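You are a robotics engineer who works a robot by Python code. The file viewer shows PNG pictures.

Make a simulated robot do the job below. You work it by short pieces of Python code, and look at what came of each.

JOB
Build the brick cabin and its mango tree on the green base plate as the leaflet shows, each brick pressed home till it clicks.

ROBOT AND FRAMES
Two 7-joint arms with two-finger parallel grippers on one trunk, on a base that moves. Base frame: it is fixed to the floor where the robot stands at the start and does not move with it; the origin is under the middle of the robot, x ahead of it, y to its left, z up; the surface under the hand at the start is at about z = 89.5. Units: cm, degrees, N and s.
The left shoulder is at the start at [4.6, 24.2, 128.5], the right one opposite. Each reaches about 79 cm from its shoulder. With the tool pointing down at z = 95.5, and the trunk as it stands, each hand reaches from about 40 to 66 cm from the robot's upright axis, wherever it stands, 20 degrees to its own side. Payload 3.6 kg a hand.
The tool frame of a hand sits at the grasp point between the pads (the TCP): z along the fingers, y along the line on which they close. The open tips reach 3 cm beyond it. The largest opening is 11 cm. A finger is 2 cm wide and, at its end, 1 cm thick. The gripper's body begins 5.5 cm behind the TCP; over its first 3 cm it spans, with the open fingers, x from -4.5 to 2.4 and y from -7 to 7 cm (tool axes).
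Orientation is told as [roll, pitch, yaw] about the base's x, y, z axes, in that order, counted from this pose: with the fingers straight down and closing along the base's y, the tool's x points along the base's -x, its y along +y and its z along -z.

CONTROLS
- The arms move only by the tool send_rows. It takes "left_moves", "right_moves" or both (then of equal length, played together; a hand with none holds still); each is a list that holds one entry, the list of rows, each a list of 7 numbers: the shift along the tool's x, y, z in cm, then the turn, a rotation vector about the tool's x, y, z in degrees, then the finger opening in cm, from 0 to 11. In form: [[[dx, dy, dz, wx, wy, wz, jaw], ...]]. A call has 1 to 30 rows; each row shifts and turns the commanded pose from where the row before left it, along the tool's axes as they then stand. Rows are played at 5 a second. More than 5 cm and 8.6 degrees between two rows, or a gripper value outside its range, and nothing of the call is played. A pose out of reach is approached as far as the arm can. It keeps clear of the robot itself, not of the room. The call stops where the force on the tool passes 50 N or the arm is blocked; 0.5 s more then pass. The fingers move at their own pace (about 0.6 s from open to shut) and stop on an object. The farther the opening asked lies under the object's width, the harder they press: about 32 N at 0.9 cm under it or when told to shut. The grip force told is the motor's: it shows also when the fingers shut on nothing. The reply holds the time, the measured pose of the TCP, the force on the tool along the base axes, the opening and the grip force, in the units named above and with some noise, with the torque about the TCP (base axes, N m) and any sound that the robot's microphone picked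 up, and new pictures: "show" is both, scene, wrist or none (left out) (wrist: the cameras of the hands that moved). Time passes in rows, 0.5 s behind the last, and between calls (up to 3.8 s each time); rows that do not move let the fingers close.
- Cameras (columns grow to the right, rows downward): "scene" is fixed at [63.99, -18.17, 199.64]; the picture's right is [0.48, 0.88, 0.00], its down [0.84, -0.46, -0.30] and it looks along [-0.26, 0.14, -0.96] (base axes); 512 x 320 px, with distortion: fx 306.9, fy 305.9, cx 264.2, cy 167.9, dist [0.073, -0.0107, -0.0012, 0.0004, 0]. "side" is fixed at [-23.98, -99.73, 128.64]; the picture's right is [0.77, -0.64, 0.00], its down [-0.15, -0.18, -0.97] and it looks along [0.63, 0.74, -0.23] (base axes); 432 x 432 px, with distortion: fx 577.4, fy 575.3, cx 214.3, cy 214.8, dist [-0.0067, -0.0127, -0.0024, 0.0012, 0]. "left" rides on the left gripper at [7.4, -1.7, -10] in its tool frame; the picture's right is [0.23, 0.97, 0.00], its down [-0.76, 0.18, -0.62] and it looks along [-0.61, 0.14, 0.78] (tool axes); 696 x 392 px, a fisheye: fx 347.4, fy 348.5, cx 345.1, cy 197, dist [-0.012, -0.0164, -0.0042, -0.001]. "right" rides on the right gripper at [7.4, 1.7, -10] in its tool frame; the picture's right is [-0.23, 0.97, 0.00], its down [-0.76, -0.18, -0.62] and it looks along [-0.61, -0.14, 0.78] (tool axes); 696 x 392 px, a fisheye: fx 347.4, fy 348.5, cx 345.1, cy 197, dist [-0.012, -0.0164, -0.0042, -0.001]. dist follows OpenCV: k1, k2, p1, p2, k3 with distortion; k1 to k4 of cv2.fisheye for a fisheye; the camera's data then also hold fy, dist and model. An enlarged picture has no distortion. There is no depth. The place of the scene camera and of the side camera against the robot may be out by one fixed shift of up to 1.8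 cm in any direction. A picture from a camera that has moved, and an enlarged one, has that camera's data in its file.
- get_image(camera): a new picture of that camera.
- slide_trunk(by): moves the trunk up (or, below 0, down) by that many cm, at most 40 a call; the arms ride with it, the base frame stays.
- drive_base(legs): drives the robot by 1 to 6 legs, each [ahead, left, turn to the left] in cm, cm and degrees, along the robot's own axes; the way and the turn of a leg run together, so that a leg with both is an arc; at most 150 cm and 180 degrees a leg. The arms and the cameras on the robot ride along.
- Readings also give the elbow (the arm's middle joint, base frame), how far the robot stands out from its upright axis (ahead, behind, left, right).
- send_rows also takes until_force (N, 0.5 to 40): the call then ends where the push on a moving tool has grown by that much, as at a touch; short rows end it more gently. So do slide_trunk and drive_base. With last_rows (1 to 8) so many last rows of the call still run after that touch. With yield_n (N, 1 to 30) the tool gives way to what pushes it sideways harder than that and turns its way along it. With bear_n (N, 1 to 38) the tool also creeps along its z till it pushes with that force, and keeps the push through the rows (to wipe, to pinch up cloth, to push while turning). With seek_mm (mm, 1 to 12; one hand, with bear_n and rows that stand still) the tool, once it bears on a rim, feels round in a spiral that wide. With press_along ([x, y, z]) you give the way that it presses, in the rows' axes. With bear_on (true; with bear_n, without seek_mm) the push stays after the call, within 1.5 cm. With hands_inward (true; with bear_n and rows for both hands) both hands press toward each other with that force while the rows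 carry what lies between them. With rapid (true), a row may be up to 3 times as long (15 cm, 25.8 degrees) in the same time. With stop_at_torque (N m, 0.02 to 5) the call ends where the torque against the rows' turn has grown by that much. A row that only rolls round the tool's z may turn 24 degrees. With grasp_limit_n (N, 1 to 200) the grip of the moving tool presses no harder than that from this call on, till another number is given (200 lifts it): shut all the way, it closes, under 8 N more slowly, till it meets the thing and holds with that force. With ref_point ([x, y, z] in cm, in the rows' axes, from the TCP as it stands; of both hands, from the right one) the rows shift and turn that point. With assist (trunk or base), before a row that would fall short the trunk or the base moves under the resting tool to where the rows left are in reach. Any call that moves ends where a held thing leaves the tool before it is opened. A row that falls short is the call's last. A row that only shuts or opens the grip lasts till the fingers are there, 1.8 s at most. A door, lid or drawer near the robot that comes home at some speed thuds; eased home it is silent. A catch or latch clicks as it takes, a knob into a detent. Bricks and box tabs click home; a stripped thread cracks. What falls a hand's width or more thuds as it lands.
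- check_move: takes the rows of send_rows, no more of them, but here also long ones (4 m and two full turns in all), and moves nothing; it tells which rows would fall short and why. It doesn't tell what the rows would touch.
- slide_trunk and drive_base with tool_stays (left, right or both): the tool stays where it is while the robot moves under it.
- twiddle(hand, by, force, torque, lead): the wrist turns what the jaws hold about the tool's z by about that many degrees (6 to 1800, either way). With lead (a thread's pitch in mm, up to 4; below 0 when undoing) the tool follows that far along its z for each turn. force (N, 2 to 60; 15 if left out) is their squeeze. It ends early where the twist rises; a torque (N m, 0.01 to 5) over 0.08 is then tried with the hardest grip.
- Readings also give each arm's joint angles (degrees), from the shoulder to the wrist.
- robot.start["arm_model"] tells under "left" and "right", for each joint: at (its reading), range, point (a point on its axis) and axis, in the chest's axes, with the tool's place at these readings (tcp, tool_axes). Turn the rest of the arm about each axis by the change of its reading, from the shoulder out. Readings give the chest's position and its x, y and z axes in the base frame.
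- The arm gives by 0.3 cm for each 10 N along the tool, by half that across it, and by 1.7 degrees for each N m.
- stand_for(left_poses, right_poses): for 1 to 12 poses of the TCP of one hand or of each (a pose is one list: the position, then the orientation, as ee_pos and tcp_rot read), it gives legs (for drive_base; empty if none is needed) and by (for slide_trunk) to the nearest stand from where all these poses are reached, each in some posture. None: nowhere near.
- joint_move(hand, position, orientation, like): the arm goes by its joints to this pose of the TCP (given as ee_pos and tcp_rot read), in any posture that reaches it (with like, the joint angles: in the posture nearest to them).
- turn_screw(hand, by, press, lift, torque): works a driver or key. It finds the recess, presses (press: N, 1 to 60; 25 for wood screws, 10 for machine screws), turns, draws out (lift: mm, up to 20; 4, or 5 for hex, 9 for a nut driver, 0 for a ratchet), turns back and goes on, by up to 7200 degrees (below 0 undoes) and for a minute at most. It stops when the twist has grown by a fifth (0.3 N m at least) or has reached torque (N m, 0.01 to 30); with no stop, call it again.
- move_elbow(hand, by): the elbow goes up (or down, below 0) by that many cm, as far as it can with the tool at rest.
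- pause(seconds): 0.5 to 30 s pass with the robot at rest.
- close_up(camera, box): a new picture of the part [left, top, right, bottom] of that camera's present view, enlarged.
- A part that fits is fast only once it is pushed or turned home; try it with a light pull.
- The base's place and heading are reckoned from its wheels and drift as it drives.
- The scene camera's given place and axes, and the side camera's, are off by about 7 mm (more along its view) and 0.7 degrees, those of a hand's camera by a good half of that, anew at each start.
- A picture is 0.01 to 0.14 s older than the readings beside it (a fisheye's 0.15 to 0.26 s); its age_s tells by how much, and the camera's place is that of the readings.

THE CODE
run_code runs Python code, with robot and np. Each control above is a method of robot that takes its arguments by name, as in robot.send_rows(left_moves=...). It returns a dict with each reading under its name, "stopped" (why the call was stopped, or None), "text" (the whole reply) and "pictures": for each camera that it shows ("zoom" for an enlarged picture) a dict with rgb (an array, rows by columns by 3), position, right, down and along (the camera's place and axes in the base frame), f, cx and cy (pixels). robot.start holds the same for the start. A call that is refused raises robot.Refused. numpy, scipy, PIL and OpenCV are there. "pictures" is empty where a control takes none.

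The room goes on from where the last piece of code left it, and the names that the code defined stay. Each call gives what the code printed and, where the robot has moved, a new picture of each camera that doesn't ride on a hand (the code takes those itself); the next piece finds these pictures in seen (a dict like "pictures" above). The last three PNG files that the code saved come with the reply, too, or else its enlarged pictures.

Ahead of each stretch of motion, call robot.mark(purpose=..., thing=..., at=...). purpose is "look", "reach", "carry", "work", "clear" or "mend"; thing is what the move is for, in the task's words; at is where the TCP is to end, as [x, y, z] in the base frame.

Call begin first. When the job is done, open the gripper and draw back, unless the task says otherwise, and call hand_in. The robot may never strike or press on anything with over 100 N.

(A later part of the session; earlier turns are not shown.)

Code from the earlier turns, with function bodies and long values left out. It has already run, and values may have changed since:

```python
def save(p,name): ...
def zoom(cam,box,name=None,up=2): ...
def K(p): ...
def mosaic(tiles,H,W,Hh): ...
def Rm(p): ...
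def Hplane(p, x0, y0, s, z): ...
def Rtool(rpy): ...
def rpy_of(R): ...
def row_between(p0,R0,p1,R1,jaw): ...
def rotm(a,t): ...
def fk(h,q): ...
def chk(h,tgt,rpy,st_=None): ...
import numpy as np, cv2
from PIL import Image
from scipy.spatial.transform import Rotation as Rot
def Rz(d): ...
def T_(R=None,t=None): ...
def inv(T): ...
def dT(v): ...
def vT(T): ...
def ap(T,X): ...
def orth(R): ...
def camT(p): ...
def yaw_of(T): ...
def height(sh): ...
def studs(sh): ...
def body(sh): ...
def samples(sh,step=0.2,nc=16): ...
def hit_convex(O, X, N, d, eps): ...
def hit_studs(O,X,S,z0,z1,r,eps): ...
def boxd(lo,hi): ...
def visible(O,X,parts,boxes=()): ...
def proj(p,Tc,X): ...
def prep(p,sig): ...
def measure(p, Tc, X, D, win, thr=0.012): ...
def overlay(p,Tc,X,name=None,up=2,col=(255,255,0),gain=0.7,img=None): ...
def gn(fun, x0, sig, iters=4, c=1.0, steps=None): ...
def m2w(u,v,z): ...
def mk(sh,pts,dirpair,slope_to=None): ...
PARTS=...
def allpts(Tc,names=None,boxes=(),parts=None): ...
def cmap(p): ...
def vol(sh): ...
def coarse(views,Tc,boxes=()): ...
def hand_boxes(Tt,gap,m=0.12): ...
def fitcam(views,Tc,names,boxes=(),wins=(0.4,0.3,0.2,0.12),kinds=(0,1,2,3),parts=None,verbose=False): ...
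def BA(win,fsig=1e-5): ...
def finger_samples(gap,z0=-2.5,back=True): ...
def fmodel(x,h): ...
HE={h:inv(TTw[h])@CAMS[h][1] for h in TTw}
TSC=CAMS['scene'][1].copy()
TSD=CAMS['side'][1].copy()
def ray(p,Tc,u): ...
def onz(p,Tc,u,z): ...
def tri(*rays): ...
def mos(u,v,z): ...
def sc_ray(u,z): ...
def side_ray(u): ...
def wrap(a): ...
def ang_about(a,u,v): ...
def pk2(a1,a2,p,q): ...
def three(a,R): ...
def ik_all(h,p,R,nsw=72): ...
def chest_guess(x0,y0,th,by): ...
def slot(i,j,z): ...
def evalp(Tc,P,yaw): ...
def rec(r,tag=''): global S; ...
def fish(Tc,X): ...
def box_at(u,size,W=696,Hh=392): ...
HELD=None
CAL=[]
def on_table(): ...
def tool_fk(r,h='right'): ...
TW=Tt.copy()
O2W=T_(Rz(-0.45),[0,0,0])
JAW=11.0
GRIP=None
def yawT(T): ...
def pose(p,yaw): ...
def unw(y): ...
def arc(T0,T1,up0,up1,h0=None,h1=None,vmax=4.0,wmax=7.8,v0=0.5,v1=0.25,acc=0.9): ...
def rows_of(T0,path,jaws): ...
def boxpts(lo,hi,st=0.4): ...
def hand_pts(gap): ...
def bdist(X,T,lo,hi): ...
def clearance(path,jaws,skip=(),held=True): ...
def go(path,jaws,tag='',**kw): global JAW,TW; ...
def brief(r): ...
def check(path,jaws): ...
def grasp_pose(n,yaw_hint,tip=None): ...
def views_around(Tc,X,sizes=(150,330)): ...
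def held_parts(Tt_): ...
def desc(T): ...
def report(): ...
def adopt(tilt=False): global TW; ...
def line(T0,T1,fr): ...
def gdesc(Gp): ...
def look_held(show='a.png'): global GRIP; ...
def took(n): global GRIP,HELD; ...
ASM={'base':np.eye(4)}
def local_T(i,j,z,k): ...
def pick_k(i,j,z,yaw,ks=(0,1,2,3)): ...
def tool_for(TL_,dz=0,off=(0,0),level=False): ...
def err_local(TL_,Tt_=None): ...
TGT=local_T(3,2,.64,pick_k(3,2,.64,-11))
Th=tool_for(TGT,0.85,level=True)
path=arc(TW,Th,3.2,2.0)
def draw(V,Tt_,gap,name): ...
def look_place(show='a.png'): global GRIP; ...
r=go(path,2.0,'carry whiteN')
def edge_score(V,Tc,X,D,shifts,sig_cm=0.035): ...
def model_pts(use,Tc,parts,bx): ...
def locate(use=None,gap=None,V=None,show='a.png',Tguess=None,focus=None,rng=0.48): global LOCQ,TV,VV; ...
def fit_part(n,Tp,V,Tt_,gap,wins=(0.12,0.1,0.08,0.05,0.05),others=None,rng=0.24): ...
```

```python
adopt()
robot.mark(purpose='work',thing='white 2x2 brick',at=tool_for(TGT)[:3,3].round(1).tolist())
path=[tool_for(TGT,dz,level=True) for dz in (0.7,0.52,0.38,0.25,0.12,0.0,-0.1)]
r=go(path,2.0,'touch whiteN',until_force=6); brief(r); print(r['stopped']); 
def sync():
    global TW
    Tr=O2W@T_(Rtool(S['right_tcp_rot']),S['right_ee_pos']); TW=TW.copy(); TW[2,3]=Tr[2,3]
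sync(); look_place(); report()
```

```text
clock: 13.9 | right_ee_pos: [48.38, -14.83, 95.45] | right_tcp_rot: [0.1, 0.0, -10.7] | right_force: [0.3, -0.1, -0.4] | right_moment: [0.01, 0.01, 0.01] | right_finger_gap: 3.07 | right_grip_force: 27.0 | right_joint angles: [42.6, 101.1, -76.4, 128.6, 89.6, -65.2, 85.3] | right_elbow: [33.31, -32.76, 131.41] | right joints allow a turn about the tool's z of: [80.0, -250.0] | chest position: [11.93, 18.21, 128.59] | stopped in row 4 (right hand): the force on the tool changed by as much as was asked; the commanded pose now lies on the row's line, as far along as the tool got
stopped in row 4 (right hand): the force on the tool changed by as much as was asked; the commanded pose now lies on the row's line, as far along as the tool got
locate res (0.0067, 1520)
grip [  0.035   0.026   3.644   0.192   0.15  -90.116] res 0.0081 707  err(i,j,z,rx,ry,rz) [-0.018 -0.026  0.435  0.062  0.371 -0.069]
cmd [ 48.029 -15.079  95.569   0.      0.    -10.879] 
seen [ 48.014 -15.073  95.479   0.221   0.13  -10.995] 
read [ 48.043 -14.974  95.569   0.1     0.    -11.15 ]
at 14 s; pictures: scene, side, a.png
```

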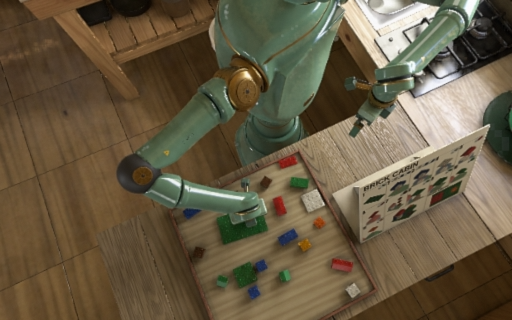

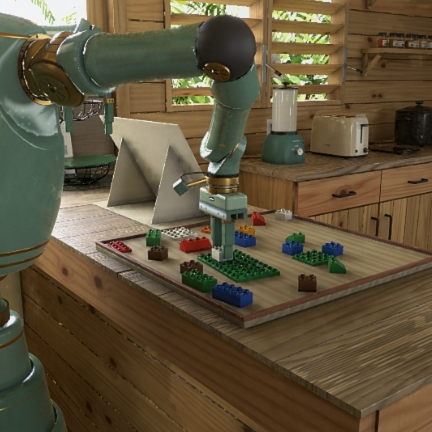

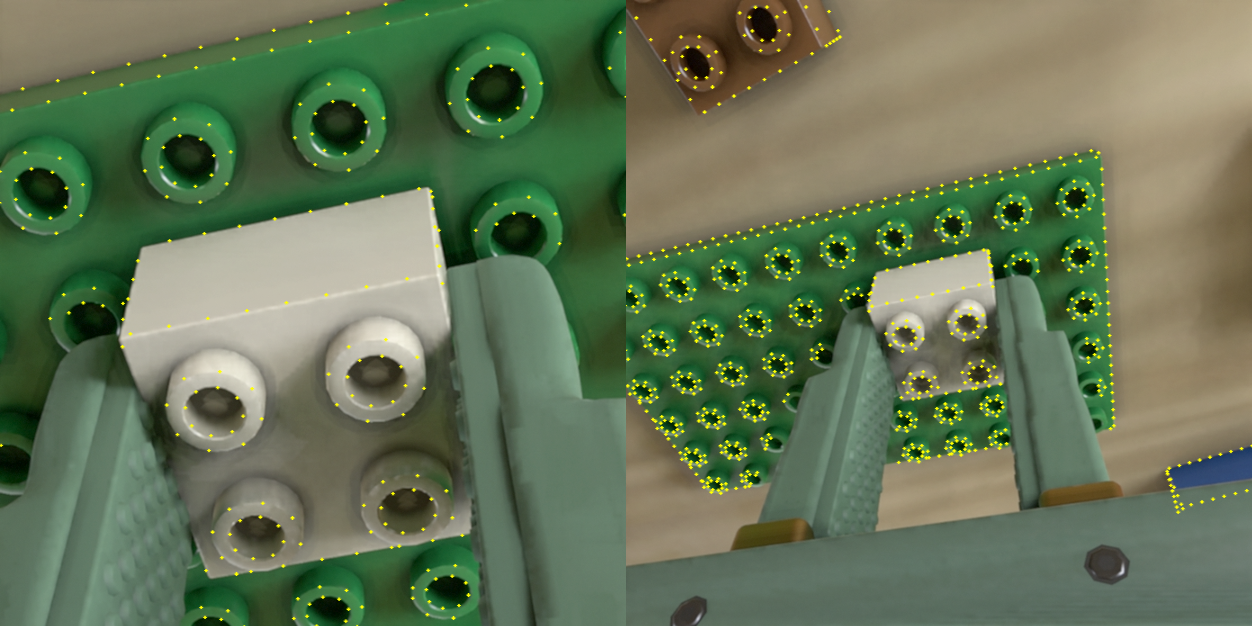

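```python
adopt()
r=go([TW.copy() for _ in range(5)],0.0,'press whiteN',bear_n=20); brief(r)
sync(); look_place(); report()
```

```text
clock: 15.5 | right_ee_pos: [48.41, -14.66, 95.39] | right_tcp_rot: [0.0, 0.0, -10.7] | right_force: [0.8, -2.4, 20.3] | right_mean force: [0.76, -2.4, 20.03] | right_moment: [-0.02, 0.21, 0.01] | right_finger_gap: 3.07 | right_grip_force: 27.4 | right_joint angles: [42.5, 100.8, -76.3, 128.2, 89.7, -65.3, 85.1] | right_elbow: [33.36, -32.65, 131.28] | right joints allow a turn about the tool's z of: [80.0, -250.0] | chest position: [11.7, 18.33, 128.71]
locate res (0.0068, 1539)
grip [  0.05    0.027   3.63   -0.58    0.206 -90.048] res 0.0081 704  err(i,j,z,rx,ry,rz) [-0.033  0.05   0.461 -0.662  0.265  0.057]
cmd [ 48.014 -15.073  95.509   0.      0.    -10.995] 
seen [ 48.104 -15.065  95.492   0.059   0.082 -10.94 ] 
read [ 48.075 -14.804  95.509   0.      0.    -11.15 ]
at 16 s; pictures: scene, side, a.png
```

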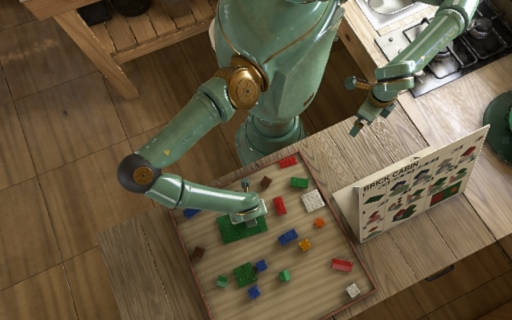

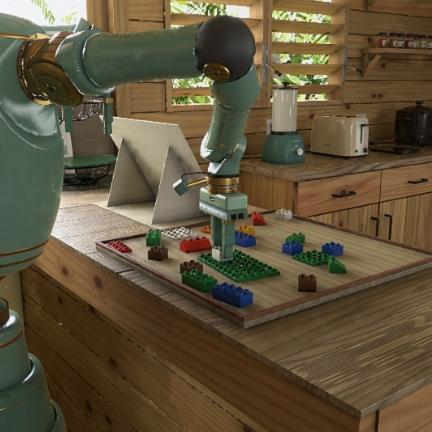

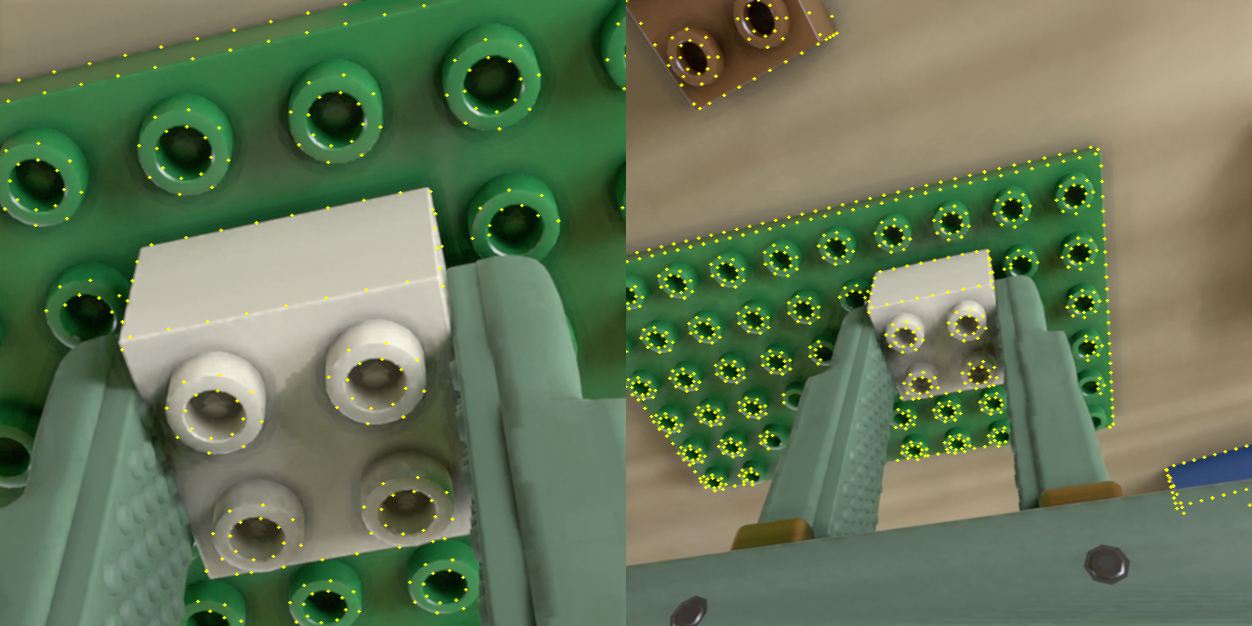

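```python
def pin(cam,X):
    p=robot.start['pictures'][cam]; Tc=TSD if cam=='side' else TSC; x=(np.atleast_2d(X)-Tc[:3,3])@Tc[:3,:3]
    Km=np.array([[p['f'],0,p['cx']],[0,p['fy'],p['cy']],[0,0,1]])
    return cv2.projectPoints(x,np.zeros(3),np.zeros(3),Km,np.array(p['dist']))[0][:,0]
def side_zoom(X,size=50): return zoom('side',box_at(pin('side',X)[0],size,432,432))
p=side_zoom(ap(TV@GRIP,np.array([0,0,1.])),44)
P=held_parts(TV); X=allpts(TSD,['base',HELD],hand_boxes(TV,3.25),P)
Image.fromarray(np.hstack([overlay(p,TSD,X[:0],up=2),overlay(p,TSD,X,up=2)])).save('a.png')
look_place(None)
```

```text
locate res (0.0065, 1538)
grip [  0.05    0.026   3.63   -0.576   0.199 -90.051] res 0.0081 705  err(i,j,z,rx,ry,rz) [-0.033  0.05   0.461 -0.659  0.261  0.058]
at 16 s; pictures: a.png
```

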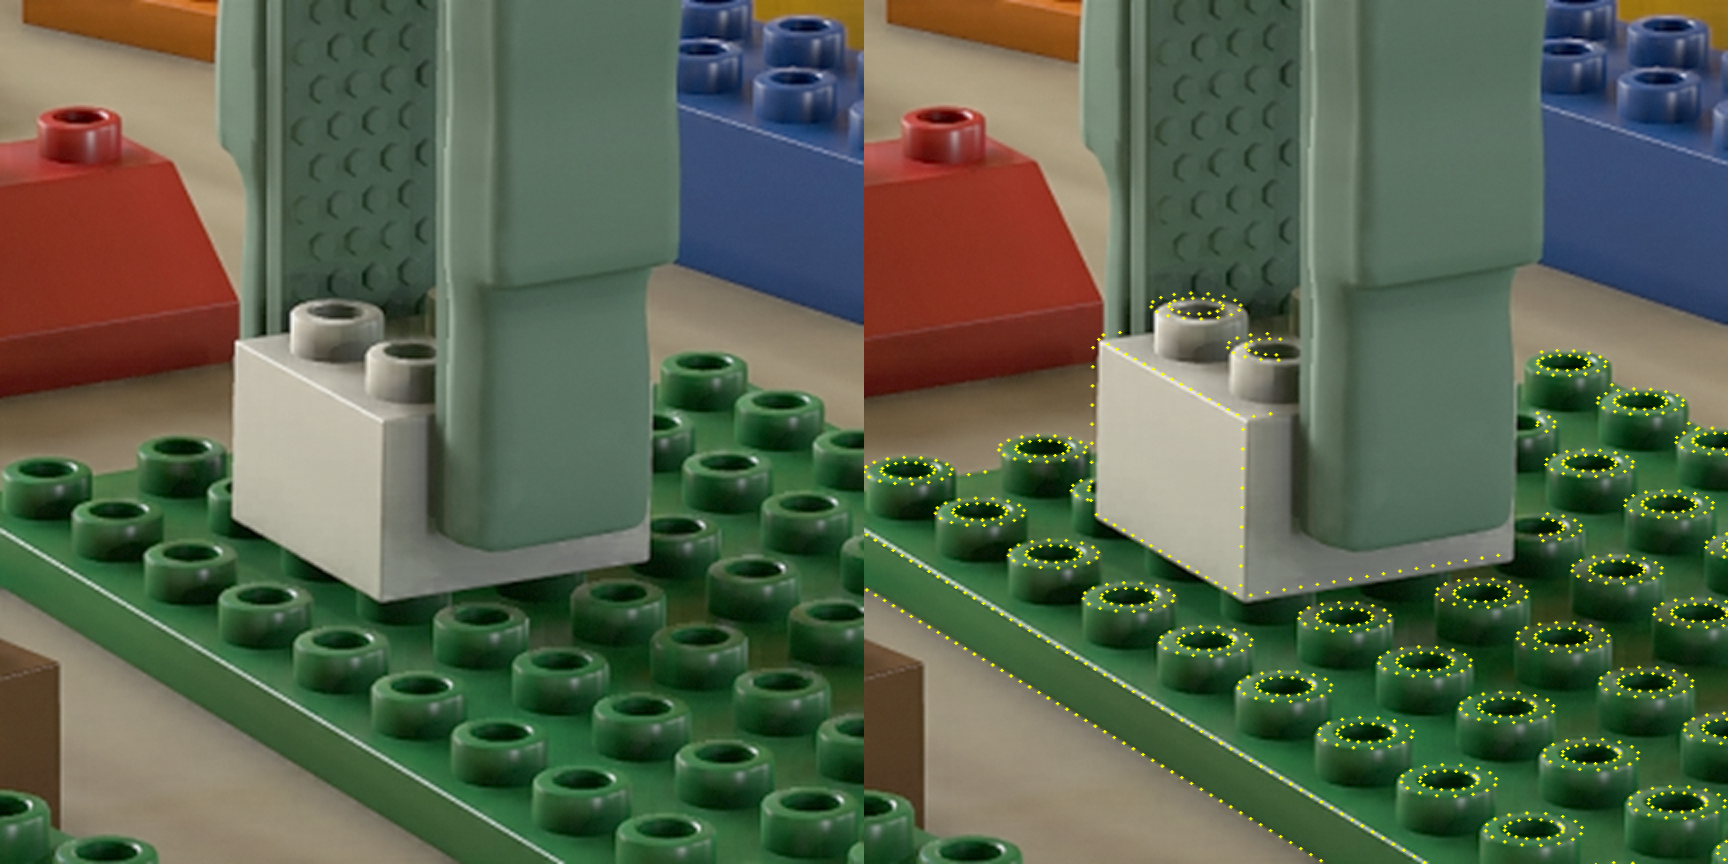

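```python
def fit_multi(n,Tp,groups,bx,wins=(0.12,0.1,0.08,0.05,0.05),others=None,dof=None):
    sh=PARTS[n][0]; X0,D0,k=samples(sh,0.1,24)
    others=[v for m,v in on_table().items() if m!=n] if others is None else others; cen=T_(None,[0,0,height(sh)/2])
    for it,w in enumerate(wins):
        M=[]
        for gi,(V,Tc,gw) in enumerate(groups):
            s=visible(Tc[:3,3],ap(Tp,X0),others+[[sh,Tp]],bx); X=X0[s]; D=D0[s]; d=np.linalg.norm(Tc[:3,3]-Tp[:3,3])
            for p in V:
                i,m,nn,ww=measure(p,Tc,ap(Tp,X),D@Tp[:3,:3].T,w); M.append((p,Tc,X[i],m,nn,ww*gw,d/p['f']/0.02,gi))
        def fun(x):
            T=Tp@cen@dT(x)@inv(cen)
            return np.concatenate([((proj(p,Tc,ap(T,X))[0]-m)*nn).sum(1)*sc for p,Tc,X,m,nn,ww,sc,gi in M]),np.concatenate([m[5] for m in M])
        sr=0.1 if it==0 else 1.5
        x,C,r=gn(fun,np.zeros(6),np.array([.3,.3,.3,sr,sr,sr]) if dof is None else np.array(dof,float),iters=2,c=w/0.06); Tp=Tp@cen@dT(x)@inv(cen)
    gi=np.concatenate([np.full(len(m[2]),m[7]) for m in M])
    return Tp,[(round(float(np.median(np.abs(r[gi==g]))*0.02),4),int((gi==g).sum())) for g in range(len(groups)) if (gi==g).any()]
def fit_asm_side(ps,bx,parts):
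    # shift of the side camera (2 directions across its view) that lays the assembly on its picture
    Tc=TSD.copy()
    for w in (0.15,0.1,0.06):
        X,D=model_pts(list(ASM),Tc,parts,bx); i,m,n,ww=measure(ps,Tc,X,D,w)
        fun=lambda x:(((proj(ps,Tc@dT([x[0],x[1],0,0,0,0]),X[i])[0]-m)*n).sum(1)*115/ps['f']/0.02,ww)
        x,C,r=gn(fun,np.zeros(2),np.array([.3,.3]),iters=2,c=w/0.06); Tc=Tc@dT([x[0],x[1],0,0,0,0])
    return Tc
def look_place(show='a.png',rng=0.48):
    global GRIP,PS,TSDc
    gap=S['right_finger_gap']; locate(show=None,use=list(ASM),rng=rng)
    Tp,e,nn=fit_part(HELD,TV@GRIP,VV,TV,gap); e1=None; GRIP=inv(TV)@Tp; e1=err_local(TGT)
    PS=side_zoom(ap(Tp,np.array([0,0,0.5])),70); bx=hand_boxes(TV,gap+0.18,0.08)
    TSDc=fit_asm_side(PS,bx,held_parts(TV))
    Tp,q=fit_multi(HELD,Tp,[(VV,TV@HE['right'],1.0),([PS],TSDc,3.0)],bx); GRIP=inv(TV)@Tp
    print('mono',e1,'side shift',vT(inv(TSD)@TSDc)[:2],q,'\ngrip',gdesc(GRIP),' ERR(i,j,z,rx,ry,rz)',err_local(TGT))
    if show:
        Tc=TV@HE['right']; P=held_parts(TV); X=allpts(Tc,boxes=bx,parts=P); Xs=allpts(TSDc,list(ASM)+[HELD],bx,P)
        Image.fromarray(np.hstack([overlay(VV[0],Tc,X[::2],up=1.0),overlay(PS,TSDc,Xs[::3],up=696/432)])).save(show)
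look_place()
```

```text
locate res (0.0067, 1539)
mono [-0.033  0.05   0.461 -0.659  0.268  0.059] side shift [ 0.012 -0.004] [(0.0118, 656), (0.0096, 217)] 
grip [  0.006  -0.003   3.694  -0.58   -0.123 -90.382]  ERR(i,j,z,rx,ry,rz) [-0.004  0.094  0.396 -0.661 -0.061 -0.277]
at 16 s; pictures: a.png
```

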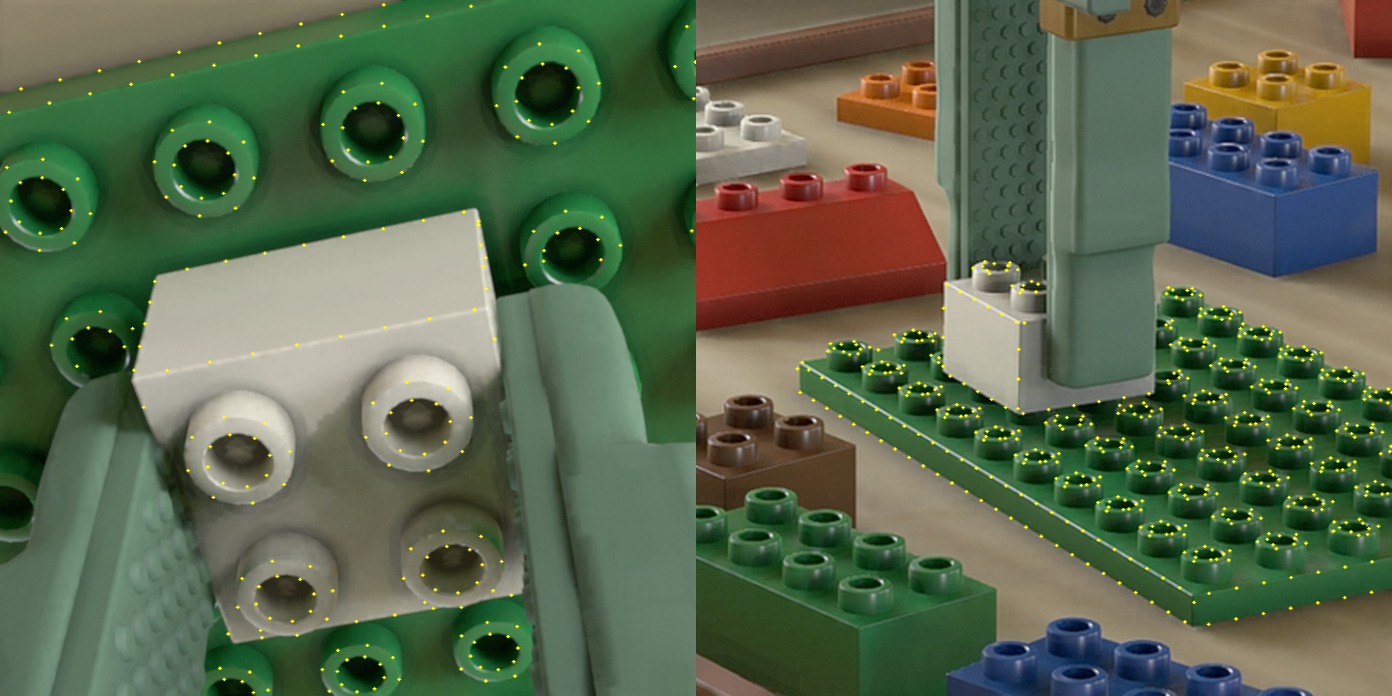

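```python
robot.mark(purpose='mend',thing='white 2x2 brick',at=tool_for(TGT)[:3,3].round(1).tolist())
adopt(); T1=tool_for(TGT,0.4+0.65,off=(0,0.0),level=True)
r=go(line(TW,T1,[0.6,1]),0.0,'ease'); brief(r); sync(); look_place(None); report()
```

```text
clock: 16.7 | right_ee_pos: [48.34, -14.7, 95.38] | right_tcp_rot: [-0.1, -0.1, -10.4] | right_force: [0.1, 0.2, 0.1] | right_moment: [0.0, -0.03, -0.04] | right_finger_gap: 3.07 | right_grip_force: 27.2 | right_joint angles: [42.3, 100.9, -76.3, 128.7, 89.2, -65.2, 85.2] | right_elbow: [33.36, -32.65, 131.28] | right joints allow a turn about the tool's z of: [80.0, -250.0] | chest position: [11.71, 18.15, 128.68]
locate res (0.0066, 1526)
mono [-0.018 -0.025  0.413 -0.652  0.276  0.073] side shift [0.068 0.02 ] [(0.0105, 656), (0.007, 217)] 
grip [  0.024   0.012   3.694  -0.874   0.133 -89.979]  ERR(i,j,z,rx,ry,rz) [-0.004  0.002  0.349 -0.93   0.204  0.136]
cmd [ 48.006 -15.046  95.499   0.      0.    -10.661] 
seen [ 48.026 -15.066  95.444   0.072   0.057 -10.93 ] 
read [ 48.004 -14.844  95.499  -0.1    -0.1   -10.85 ]
at 17 s; pictures: scene, side, 263_zoom.png, 264_zoom.png, 265_zoom.png
```

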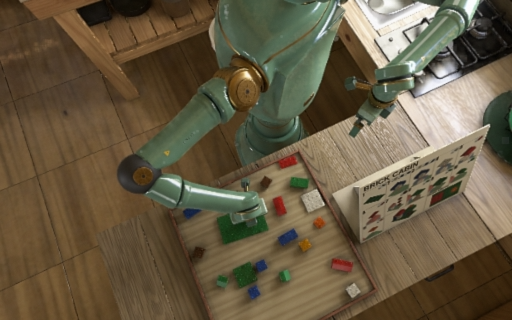

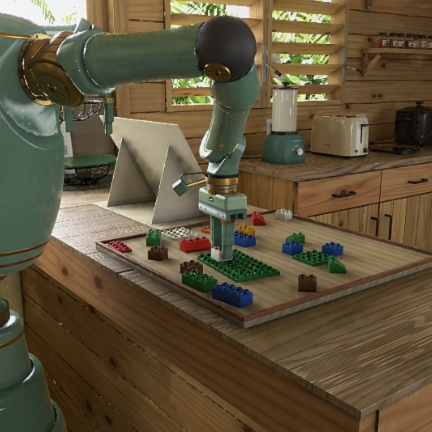

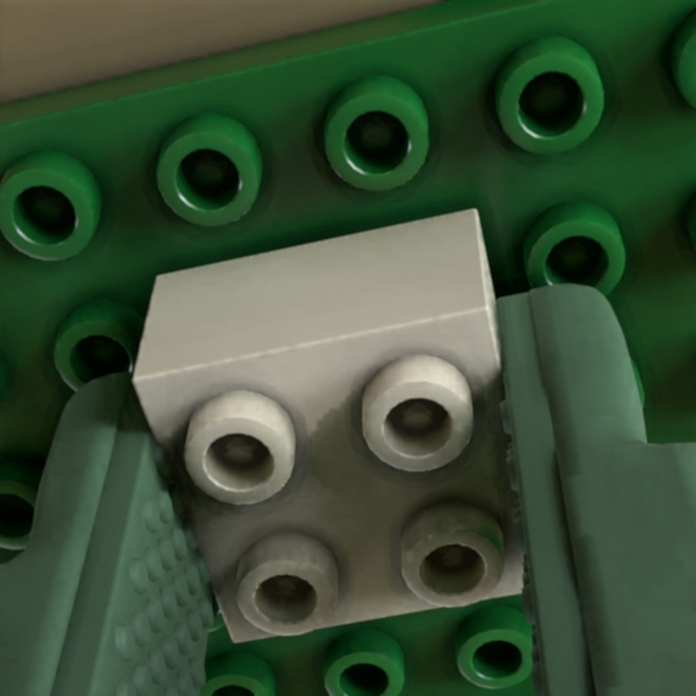

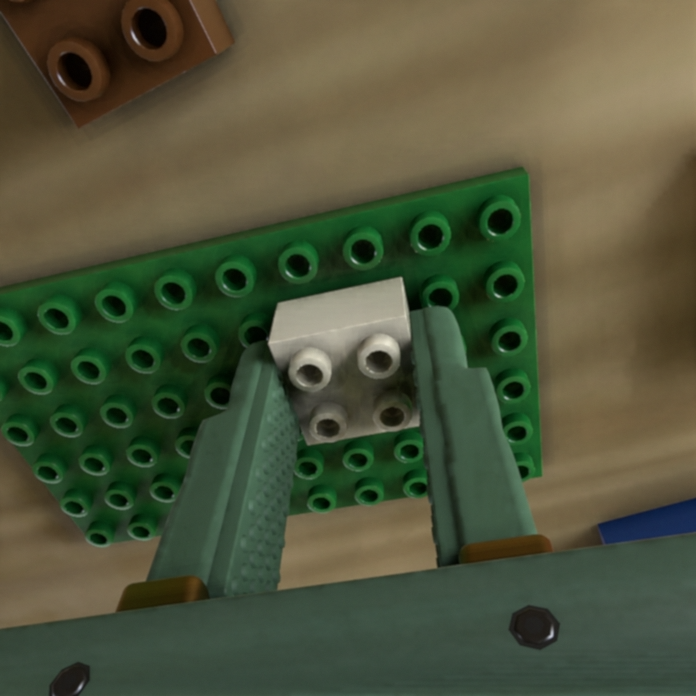

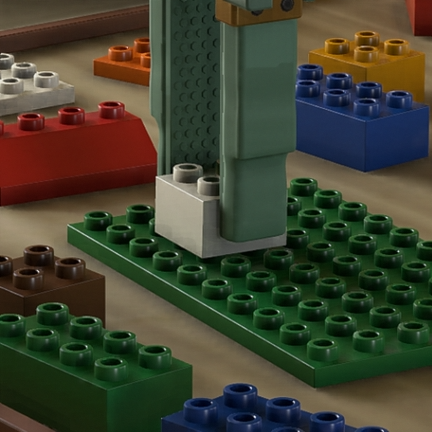

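```python
adopt()
robot.mark(purpose='work',thing='white 2x2 brick',at=tool_for(TGT)[:3,3].round(1).tolist())
r=go([TW.copy() for _ in range(5)],0.0,'press whiteN',bear_n=20); brief(r)
sync(); look_place(); report()
```

```text
clock: 17.9 | right_ee_pos: [48.39, -14.77, 94.96] | right_tcp_rot: [-0.1, -0.4, -10.3] | right_force: [-3.0, -1.5, 19.9] | right_mean force: [-1.86, -1.15, 12.23] | right_moment: [-0.03, -0.04, 0.0] | right_finger_gap: 3.07 | right_grip_force: 26.6 | right_joint angles: [41.9, 100.3, -76.6, 128.2, 88.2, -64.6, 85.4] | right_elbow: [33.57, -32.46, 131.15] | right joints allow a turn about the tool's z of: [80.0, -250.0] | chest position: [11.72, 18.41, 128.7] | heard: click
locate res (0.0065, 1469)
mono [-0.018 -0.021  0.072 -0.287  0.246  0.068] side shift [0.07  0.021] [(0.01, 657), (0.0096, 180)] 
grip [  0.018   0.007   3.685  -0.641   0.024 -90.01 ]  ERR(i,j,z,rx,ry,rz) [-0.001  0.005  0.02  -0.449  0.057  0.099]
cmd [ 48.026 -15.066  95.079   0.      0.    -10.93 ] 
seen [ 48.009 -15.058  95.106   0.034  -0.192 -10.935] 
read [ 48.054 -14.914  95.079  -0.1    -0.4   -10.75 ]
at 18 s; pictures: scene, side, a.png
```

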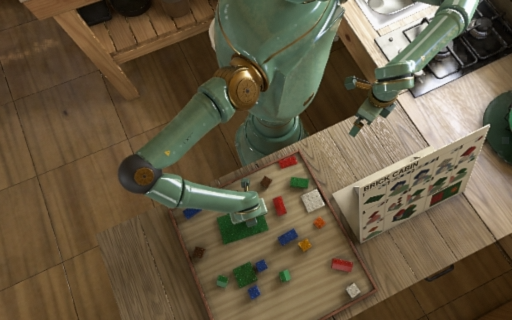

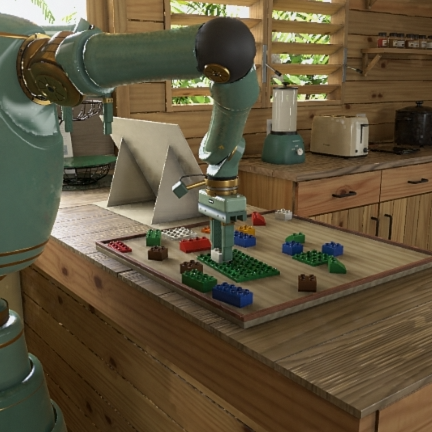

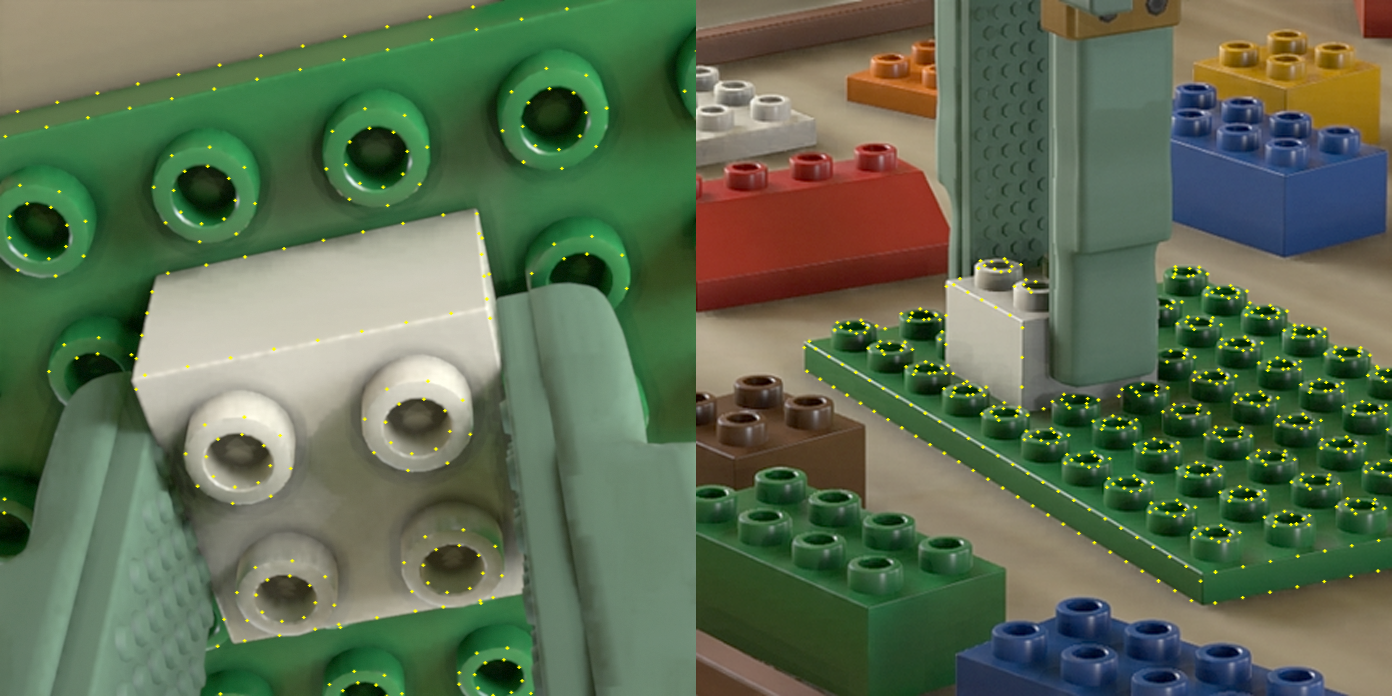

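```python
def blank():
    Image.fromarray(np.zeros((8,8,3),np.uint8)).save('z.png')
def set_base(T):
    for n in ASM: PARTS[n][1]=T@ASM[n]
def update_base(show=None,use_side=True):
    T=PARTS['base'][1].copy(); Tp=T.copy(); u=pin('scene',T[:3,3]+[0,0,3])[0]
    Vs=[(zoom('scene',[int(u[0]-48),int(u[1]-30),int(u[0]+48),int(u[1]+30)]),TSC,1.0)]
    if use_side: Vs.append((side_zoom(T[:3,3]+[0,0,2],105),TSD,1.0))
    bx=hand_boxes(TW,S['right_finger_gap']+0.18,0.2)
    for w in (0.25,0.15,0.1,0.06):
        M=[]
        for p,Tc,gw in Vs:
            X,D=model_pts(list(ASM),Tc,held_parts(TW),bx); i,m,n,ww=measure(p,Tc,X,D,w); M.append((p,Tc,ap(inv(T),X[i]),m,n,ww*gw,110/p['f']/0.02))
        def fun(x):
            Tx=T@dT([x[0],x[1],0,0,0,x[2]])
            return np.concatenate([((proj(p,Tc,ap(Tx,X))[0]-m)*n).sum(1)*sc for p,Tc,X,m,n,ww,sc in M]),np.concatenate([m[5] for m in M])
        x,C,r=gn(fun,np.zeros(3),np.array([.3,.3,1]),iters=2,c=w/0.06); T=T@dT([x[0],x[1],0,0,0,x[2]]); set_base(T)
    print('base moved',vT(inv(Tp)@T)[[0,1,5]],'res',round(np.median(np.abs(r))*0.02,4),len(r))
    if show: Image.fromarray(overlay(Vs[0][0],TSC,allpts(TSC,list(ASM))[::2],up=2)).save(show)
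    return T@inv(Tp)
def release(thing,opn,rise=2.6,load=None):
    global HELD,TW
    load=S['right_force'][2] if load is None else load
    adopt(); n=HELD; T0=TW.copy(); TW=T_(None,[0,0,-0.03*load])@TW
    robot.mark(purpose='clear',thing=thing,at=(T0[:3,3]+[0,0,rise]).round(1).tolist())
    path=[T0,T0,T0]+[T_(None,[0,0,rise*f])@T0 for f in (0.12,0.45,0.8,1)]
    r=go(path,[0.0]+[opn]*6,'release '+n); ASM[n]=TGT.copy(); HELD=None; set_base(PARTS['base'][1]); short(r); return r
def short(r):
    print('t',r['clock'],'ee',r['right_ee_pos'],r['right_tcp_rot'],'F',r['right_force'],'M',r['right_moment'],'gap',r['right_finger_gap'],'grip',r['right_grip_force'],'q',r['right_joint angles'],'elbow',r['right_elbow'],'heard',r.get('heard'),'stopped',r['stopped'])
    extra=[l for l in r['text'].split('\n') if not l.startswith(('left_','right_','stands','chest','robot x','trunk travel','clock','right joints','heard','stopped'))]
    if extra: print(extra)
r=release('white 2x2 brick',4.4); dB=update_base(); locate(use=list(ASM)); report()
```

```text
t 19.8 ee [48.3, -14.61, 97.53] [0.0, 0.1, -10.2] F [-0.2, 0.7, 0.2] M [-0.01, -0.02, 0.04] gap 4.48 grip 0.1 q [42.8, 103.4, -73.5, 130.6, 93.4, -67.4, 84.4] elbow [32.64, -33.04, 132.77] heard None stopped None
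base moved [-0.11   0.074  0.111] res 0.0183 3127
locate res (0.0095, 2419)
cmd [ 48.009 -15.058  97.706   0.      0.    -10.935] 
seen [ 47.937 -14.917  97.249  -0.019  -0.082 -10.831] 
read [ 47.965 -14.753  97.649   0.      0.1   -10.65 ]
at 20 s; pictures: scene, side, a.png
```

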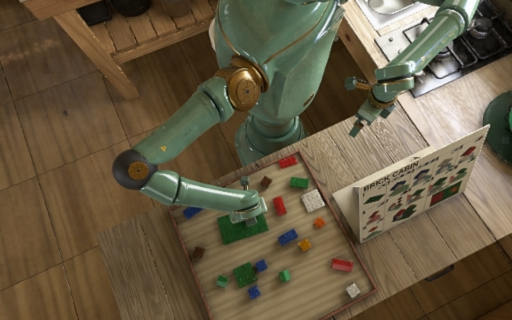

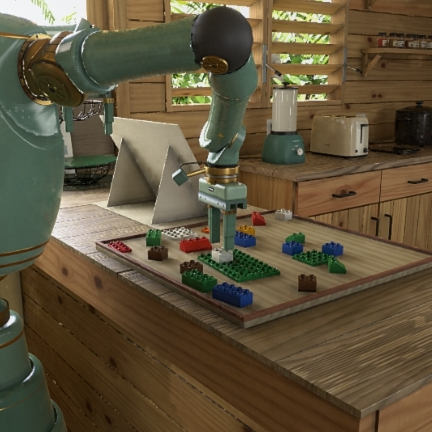

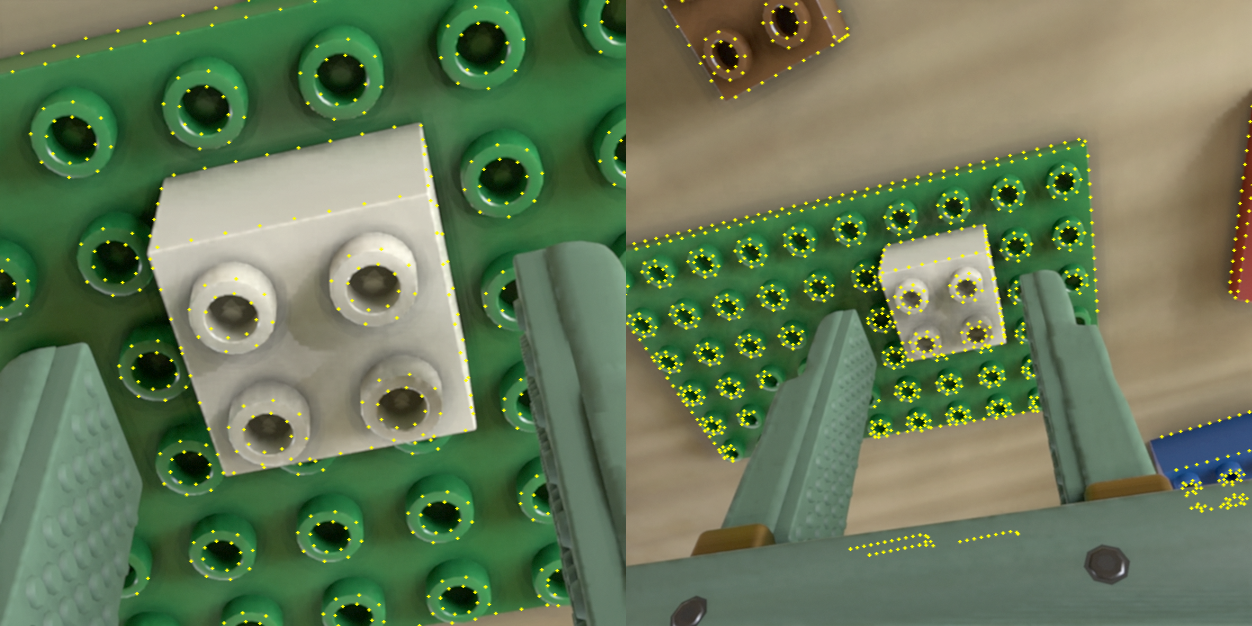

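```python
CAL.pop()
dB=update_base(); locate(use=list(ASM),show=None); report(); print(VV[0]['age_s'])
p=side_zoom(PARTS['base'][1][:3,3]+[0,0,2],100)
Image.fromarray(overlay(p,TSD,np.vstack([allpts(TSD,list(ASM),hand_boxes(TV,4.6))[::3],ap(TV,finger_samples(4.66)[0][::3])]),up=2)).save('a.png')
```

```text
base moved [ 0.    -0.001  0.023] res 0.0182 3126
locate res (0.0095, 2420)
cmd [ 48.009 -15.058  97.706   0.      0.    -10.935] 
seen [ 47.935 -14.917  97.249  -0.02   -0.082 -10.807] 
read [ 47.965 -14.753  97.649   0.      0.1   -10.65 ]
0.195
at 20 s; pictures: a.png
```

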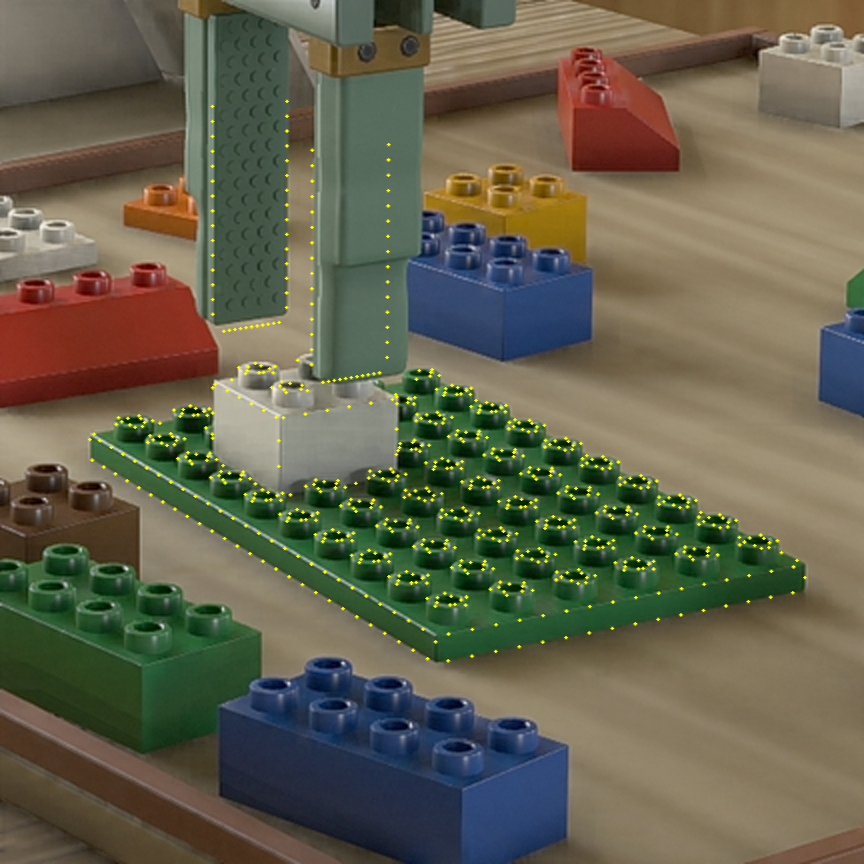

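```python
CAL.pop()
TW[:2,3]=TV[:2,3]+np.array([0.0,0.0]); TW[2,3]=97.68
def plan_pick(n,yaw,opn,up0=1.5,up1=3.0,tip=None,hover=0,shift=(0,0),**kw):
    Tg=grasp_pose(n,yaw,tip); Tg=Tg@T_(None,[shift[0],shift[1],0]); Te=T_(None,[0,0,hover])@Tg
    path=arc(TW,Te,up0,max(up1-hover,0.8),**kw); N=len(path)
    jaws=[JAW+(opn-JAW)*min(1,max(0,(k-0.5))/max(1,(N-7))) for k in range(N)]
    cl=clearance(path,jaws); print(n,'rows',N,'min clearance',min(cl),'end',cl[-4:])
    return Tg,path,jaws,min(cl)[0]
def pick(n,thing,yaw,opn,minclear=0.25,**kw):
    Tg,path,jaws,c=plan_pick(n,yaw,opn,**kw); assert c>=minclear
    t=robot.check_move(right_moves=[rows_of(TW,path,jaws)])['text']; assert 'every row is in reach' in t,t
    robot.mark(purpose='reach',thing=thing,at=Tg[:3,3].round(1).tolist())
    r=go(path+[Tg]*5,jaws+[opn]+[0.0]*4,'pick '+n); short(r); took(n); look_held(); report(); return r
def look_held(show='a.png'):
    global GRIP
    gap=S['right_finger_gap']; T0=PARTS[HELD][1]; locate(show=None,V=views_around(TW@HE['right'],ap(TW,np.array([0,0,3.0])),(170,392)))
    Tp,e,nn=fit_part(HELD,TV@GRIP,VV,TV,gap); m=gdesc(inv(TV)@Tp)
    # it still lies on the tray: slide it along the line of sight to the tray's height
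    c=(TV@HE['right'])[:3,3]; d=Tp[:3,3]+[0,0,height(PARTS[HELD][0])]-c; Tp[:3,3]+=d*(T0[2,3]-Tp[2,3])/d[2]
    GRIP=inv(TV)@Tp; print('mono',m,'grip',gdesc(GRIP),'res',round(e,4),nn)
    if show: draw(VV,TV,gap,show)
r=pick('blueB','blue 2x2 brick',85,4.4)
```

```text
blueB rows 18 min clearance (0.6, 'blueB') end [(1.6, 'blueB'), (0.65, 'blueB'), (0.6, 'blueB'), (0.6, 'blueB')]
t 24.9 ee [64.57, -18.99, 94.28] [-0.1, 0.1, 85.8] F [-0.9, -0.3, 0.8] M [0.0, 0.0, -0.02] gap 3.02 grip 32.3 q [43.7, 81.3, -60.6, 88.5, 106.7, -81.9, -33.4] elbow [39.62, -29.29, 123.92] heard None stopped None
locate res (0.0083, 925)
mono [  -0.063    0.009    3.609   -0.038   -0.038 -179.937] grip [  -0.064    0.009    3.611   -0.038   -0.038 -179.937] res 0.0087 652
cmd [ 64.143 -19.263  94.424   0.      0.     85.223] 
seen [ 64.192 -19.314  94.373  -0.162   0.203  85.374] 
read [ 64.2   -19.261  94.399  -0.1     0.1    85.35 ]
at 25 s; pictures: scene, side, a.png
```

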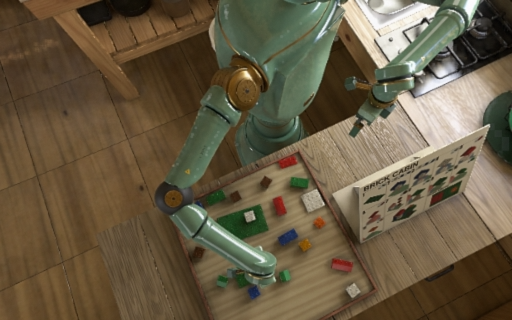

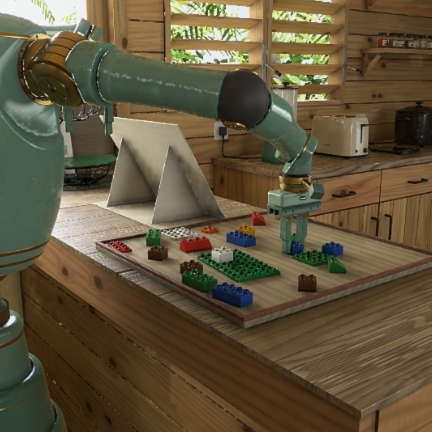

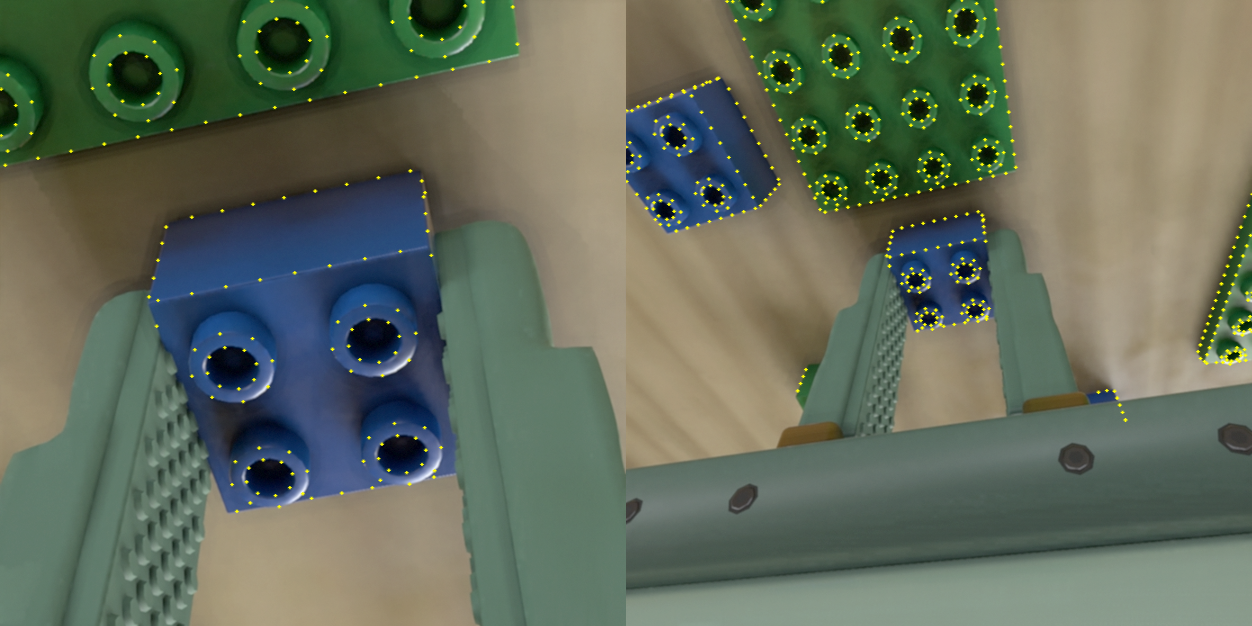

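```python
def carry(thing,slot_,yaw,ks=(0,1,2,3),off=(0,0),dz=0.75,up0=3.2,up1=2.6,minclear=0.2,**kw):
    global TGT
    adopt(); TGT=local_T(*slot_,pick_k(*slot_,yaw,ks)); Th=tool_for(TGT,dz,off,level=True)
    path=arc(TW,Th,up0,up1,**kw); cl=clearance(path,S['right_finger_gap']); print('rows',len(path),'to',desc(Th),'clear',cl); assert min(cl)[0]>=minclear
    t=robot.check_move(right_moves=[rows_of(TW,path,0)])['text']; assert 'every row is in reach' in t,t
    robot.mark(purpose='carry',thing=thing,at=tool_for(TGT)[:3,3].round(1).tolist())
    r=go(path+[Th]*2,0.0,'carry '+HELD); short(r); dB=update_base(); look_place(); report(); return r
r=carry('blue 2x2 brick',(1,2,.64),79,off=(-0.3,0))
```

```text
rows 12 to [ 48.744 -11.584  95.762   0.      0.     79.028] clear [(1.31, 'gplate'), (2.21, 'gplate'), (4.22, 'gplate'), (5.97, 'gplate'), (6.02, 'base'), (5.08, 'whiteN'), (3.53, 'whiteN'), (2.7, 'whiteN'), (1.44, 'whiteN'), (0.41, 'whiteN'), (0.3, 'whiteN'), (0.3, 'whiteN')]
t 27.8 ee [49.03, -11.21, 95.57] [0.0, 0.1, 79.6] F [0.0, 0.9, -0.1] M [0.01, -0.01, -0.01] gap 3.02 grip 32.0 q [40.6, 95.7, -70.3, 130.4, 90.3, -72.8, 3.8] elbow [35.16, -32.16, 129.25] heard None stopped None
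base moved [ 0.005  0.006 -0.07 ] res 0.0192 3903
locate res (0.0083, 1327)
mono [-0.42  -0.047  0.66   0.512  0.22   0.015] side shift [-0.004  0.006] [(0.0084, 588), (0.0107, 238)] 
grip [  -0.035    0.027    3.558   -0.267    0.113 -179.749]  ERR(i,j,z,rx,ry,rz) [-0.387 -0.065  0.693  0.171 -0.025  0.164]
cmd [ 48.744 -11.584  95.762   0.      0.     79.028] 
seen [ 48.708 -11.453  95.652  -0.439   0.136  78.932] 
read [ 48.722 -11.359  95.689   0.      0.1    79.15 ]
at 28 s; pictures: scene, side, a.png
```

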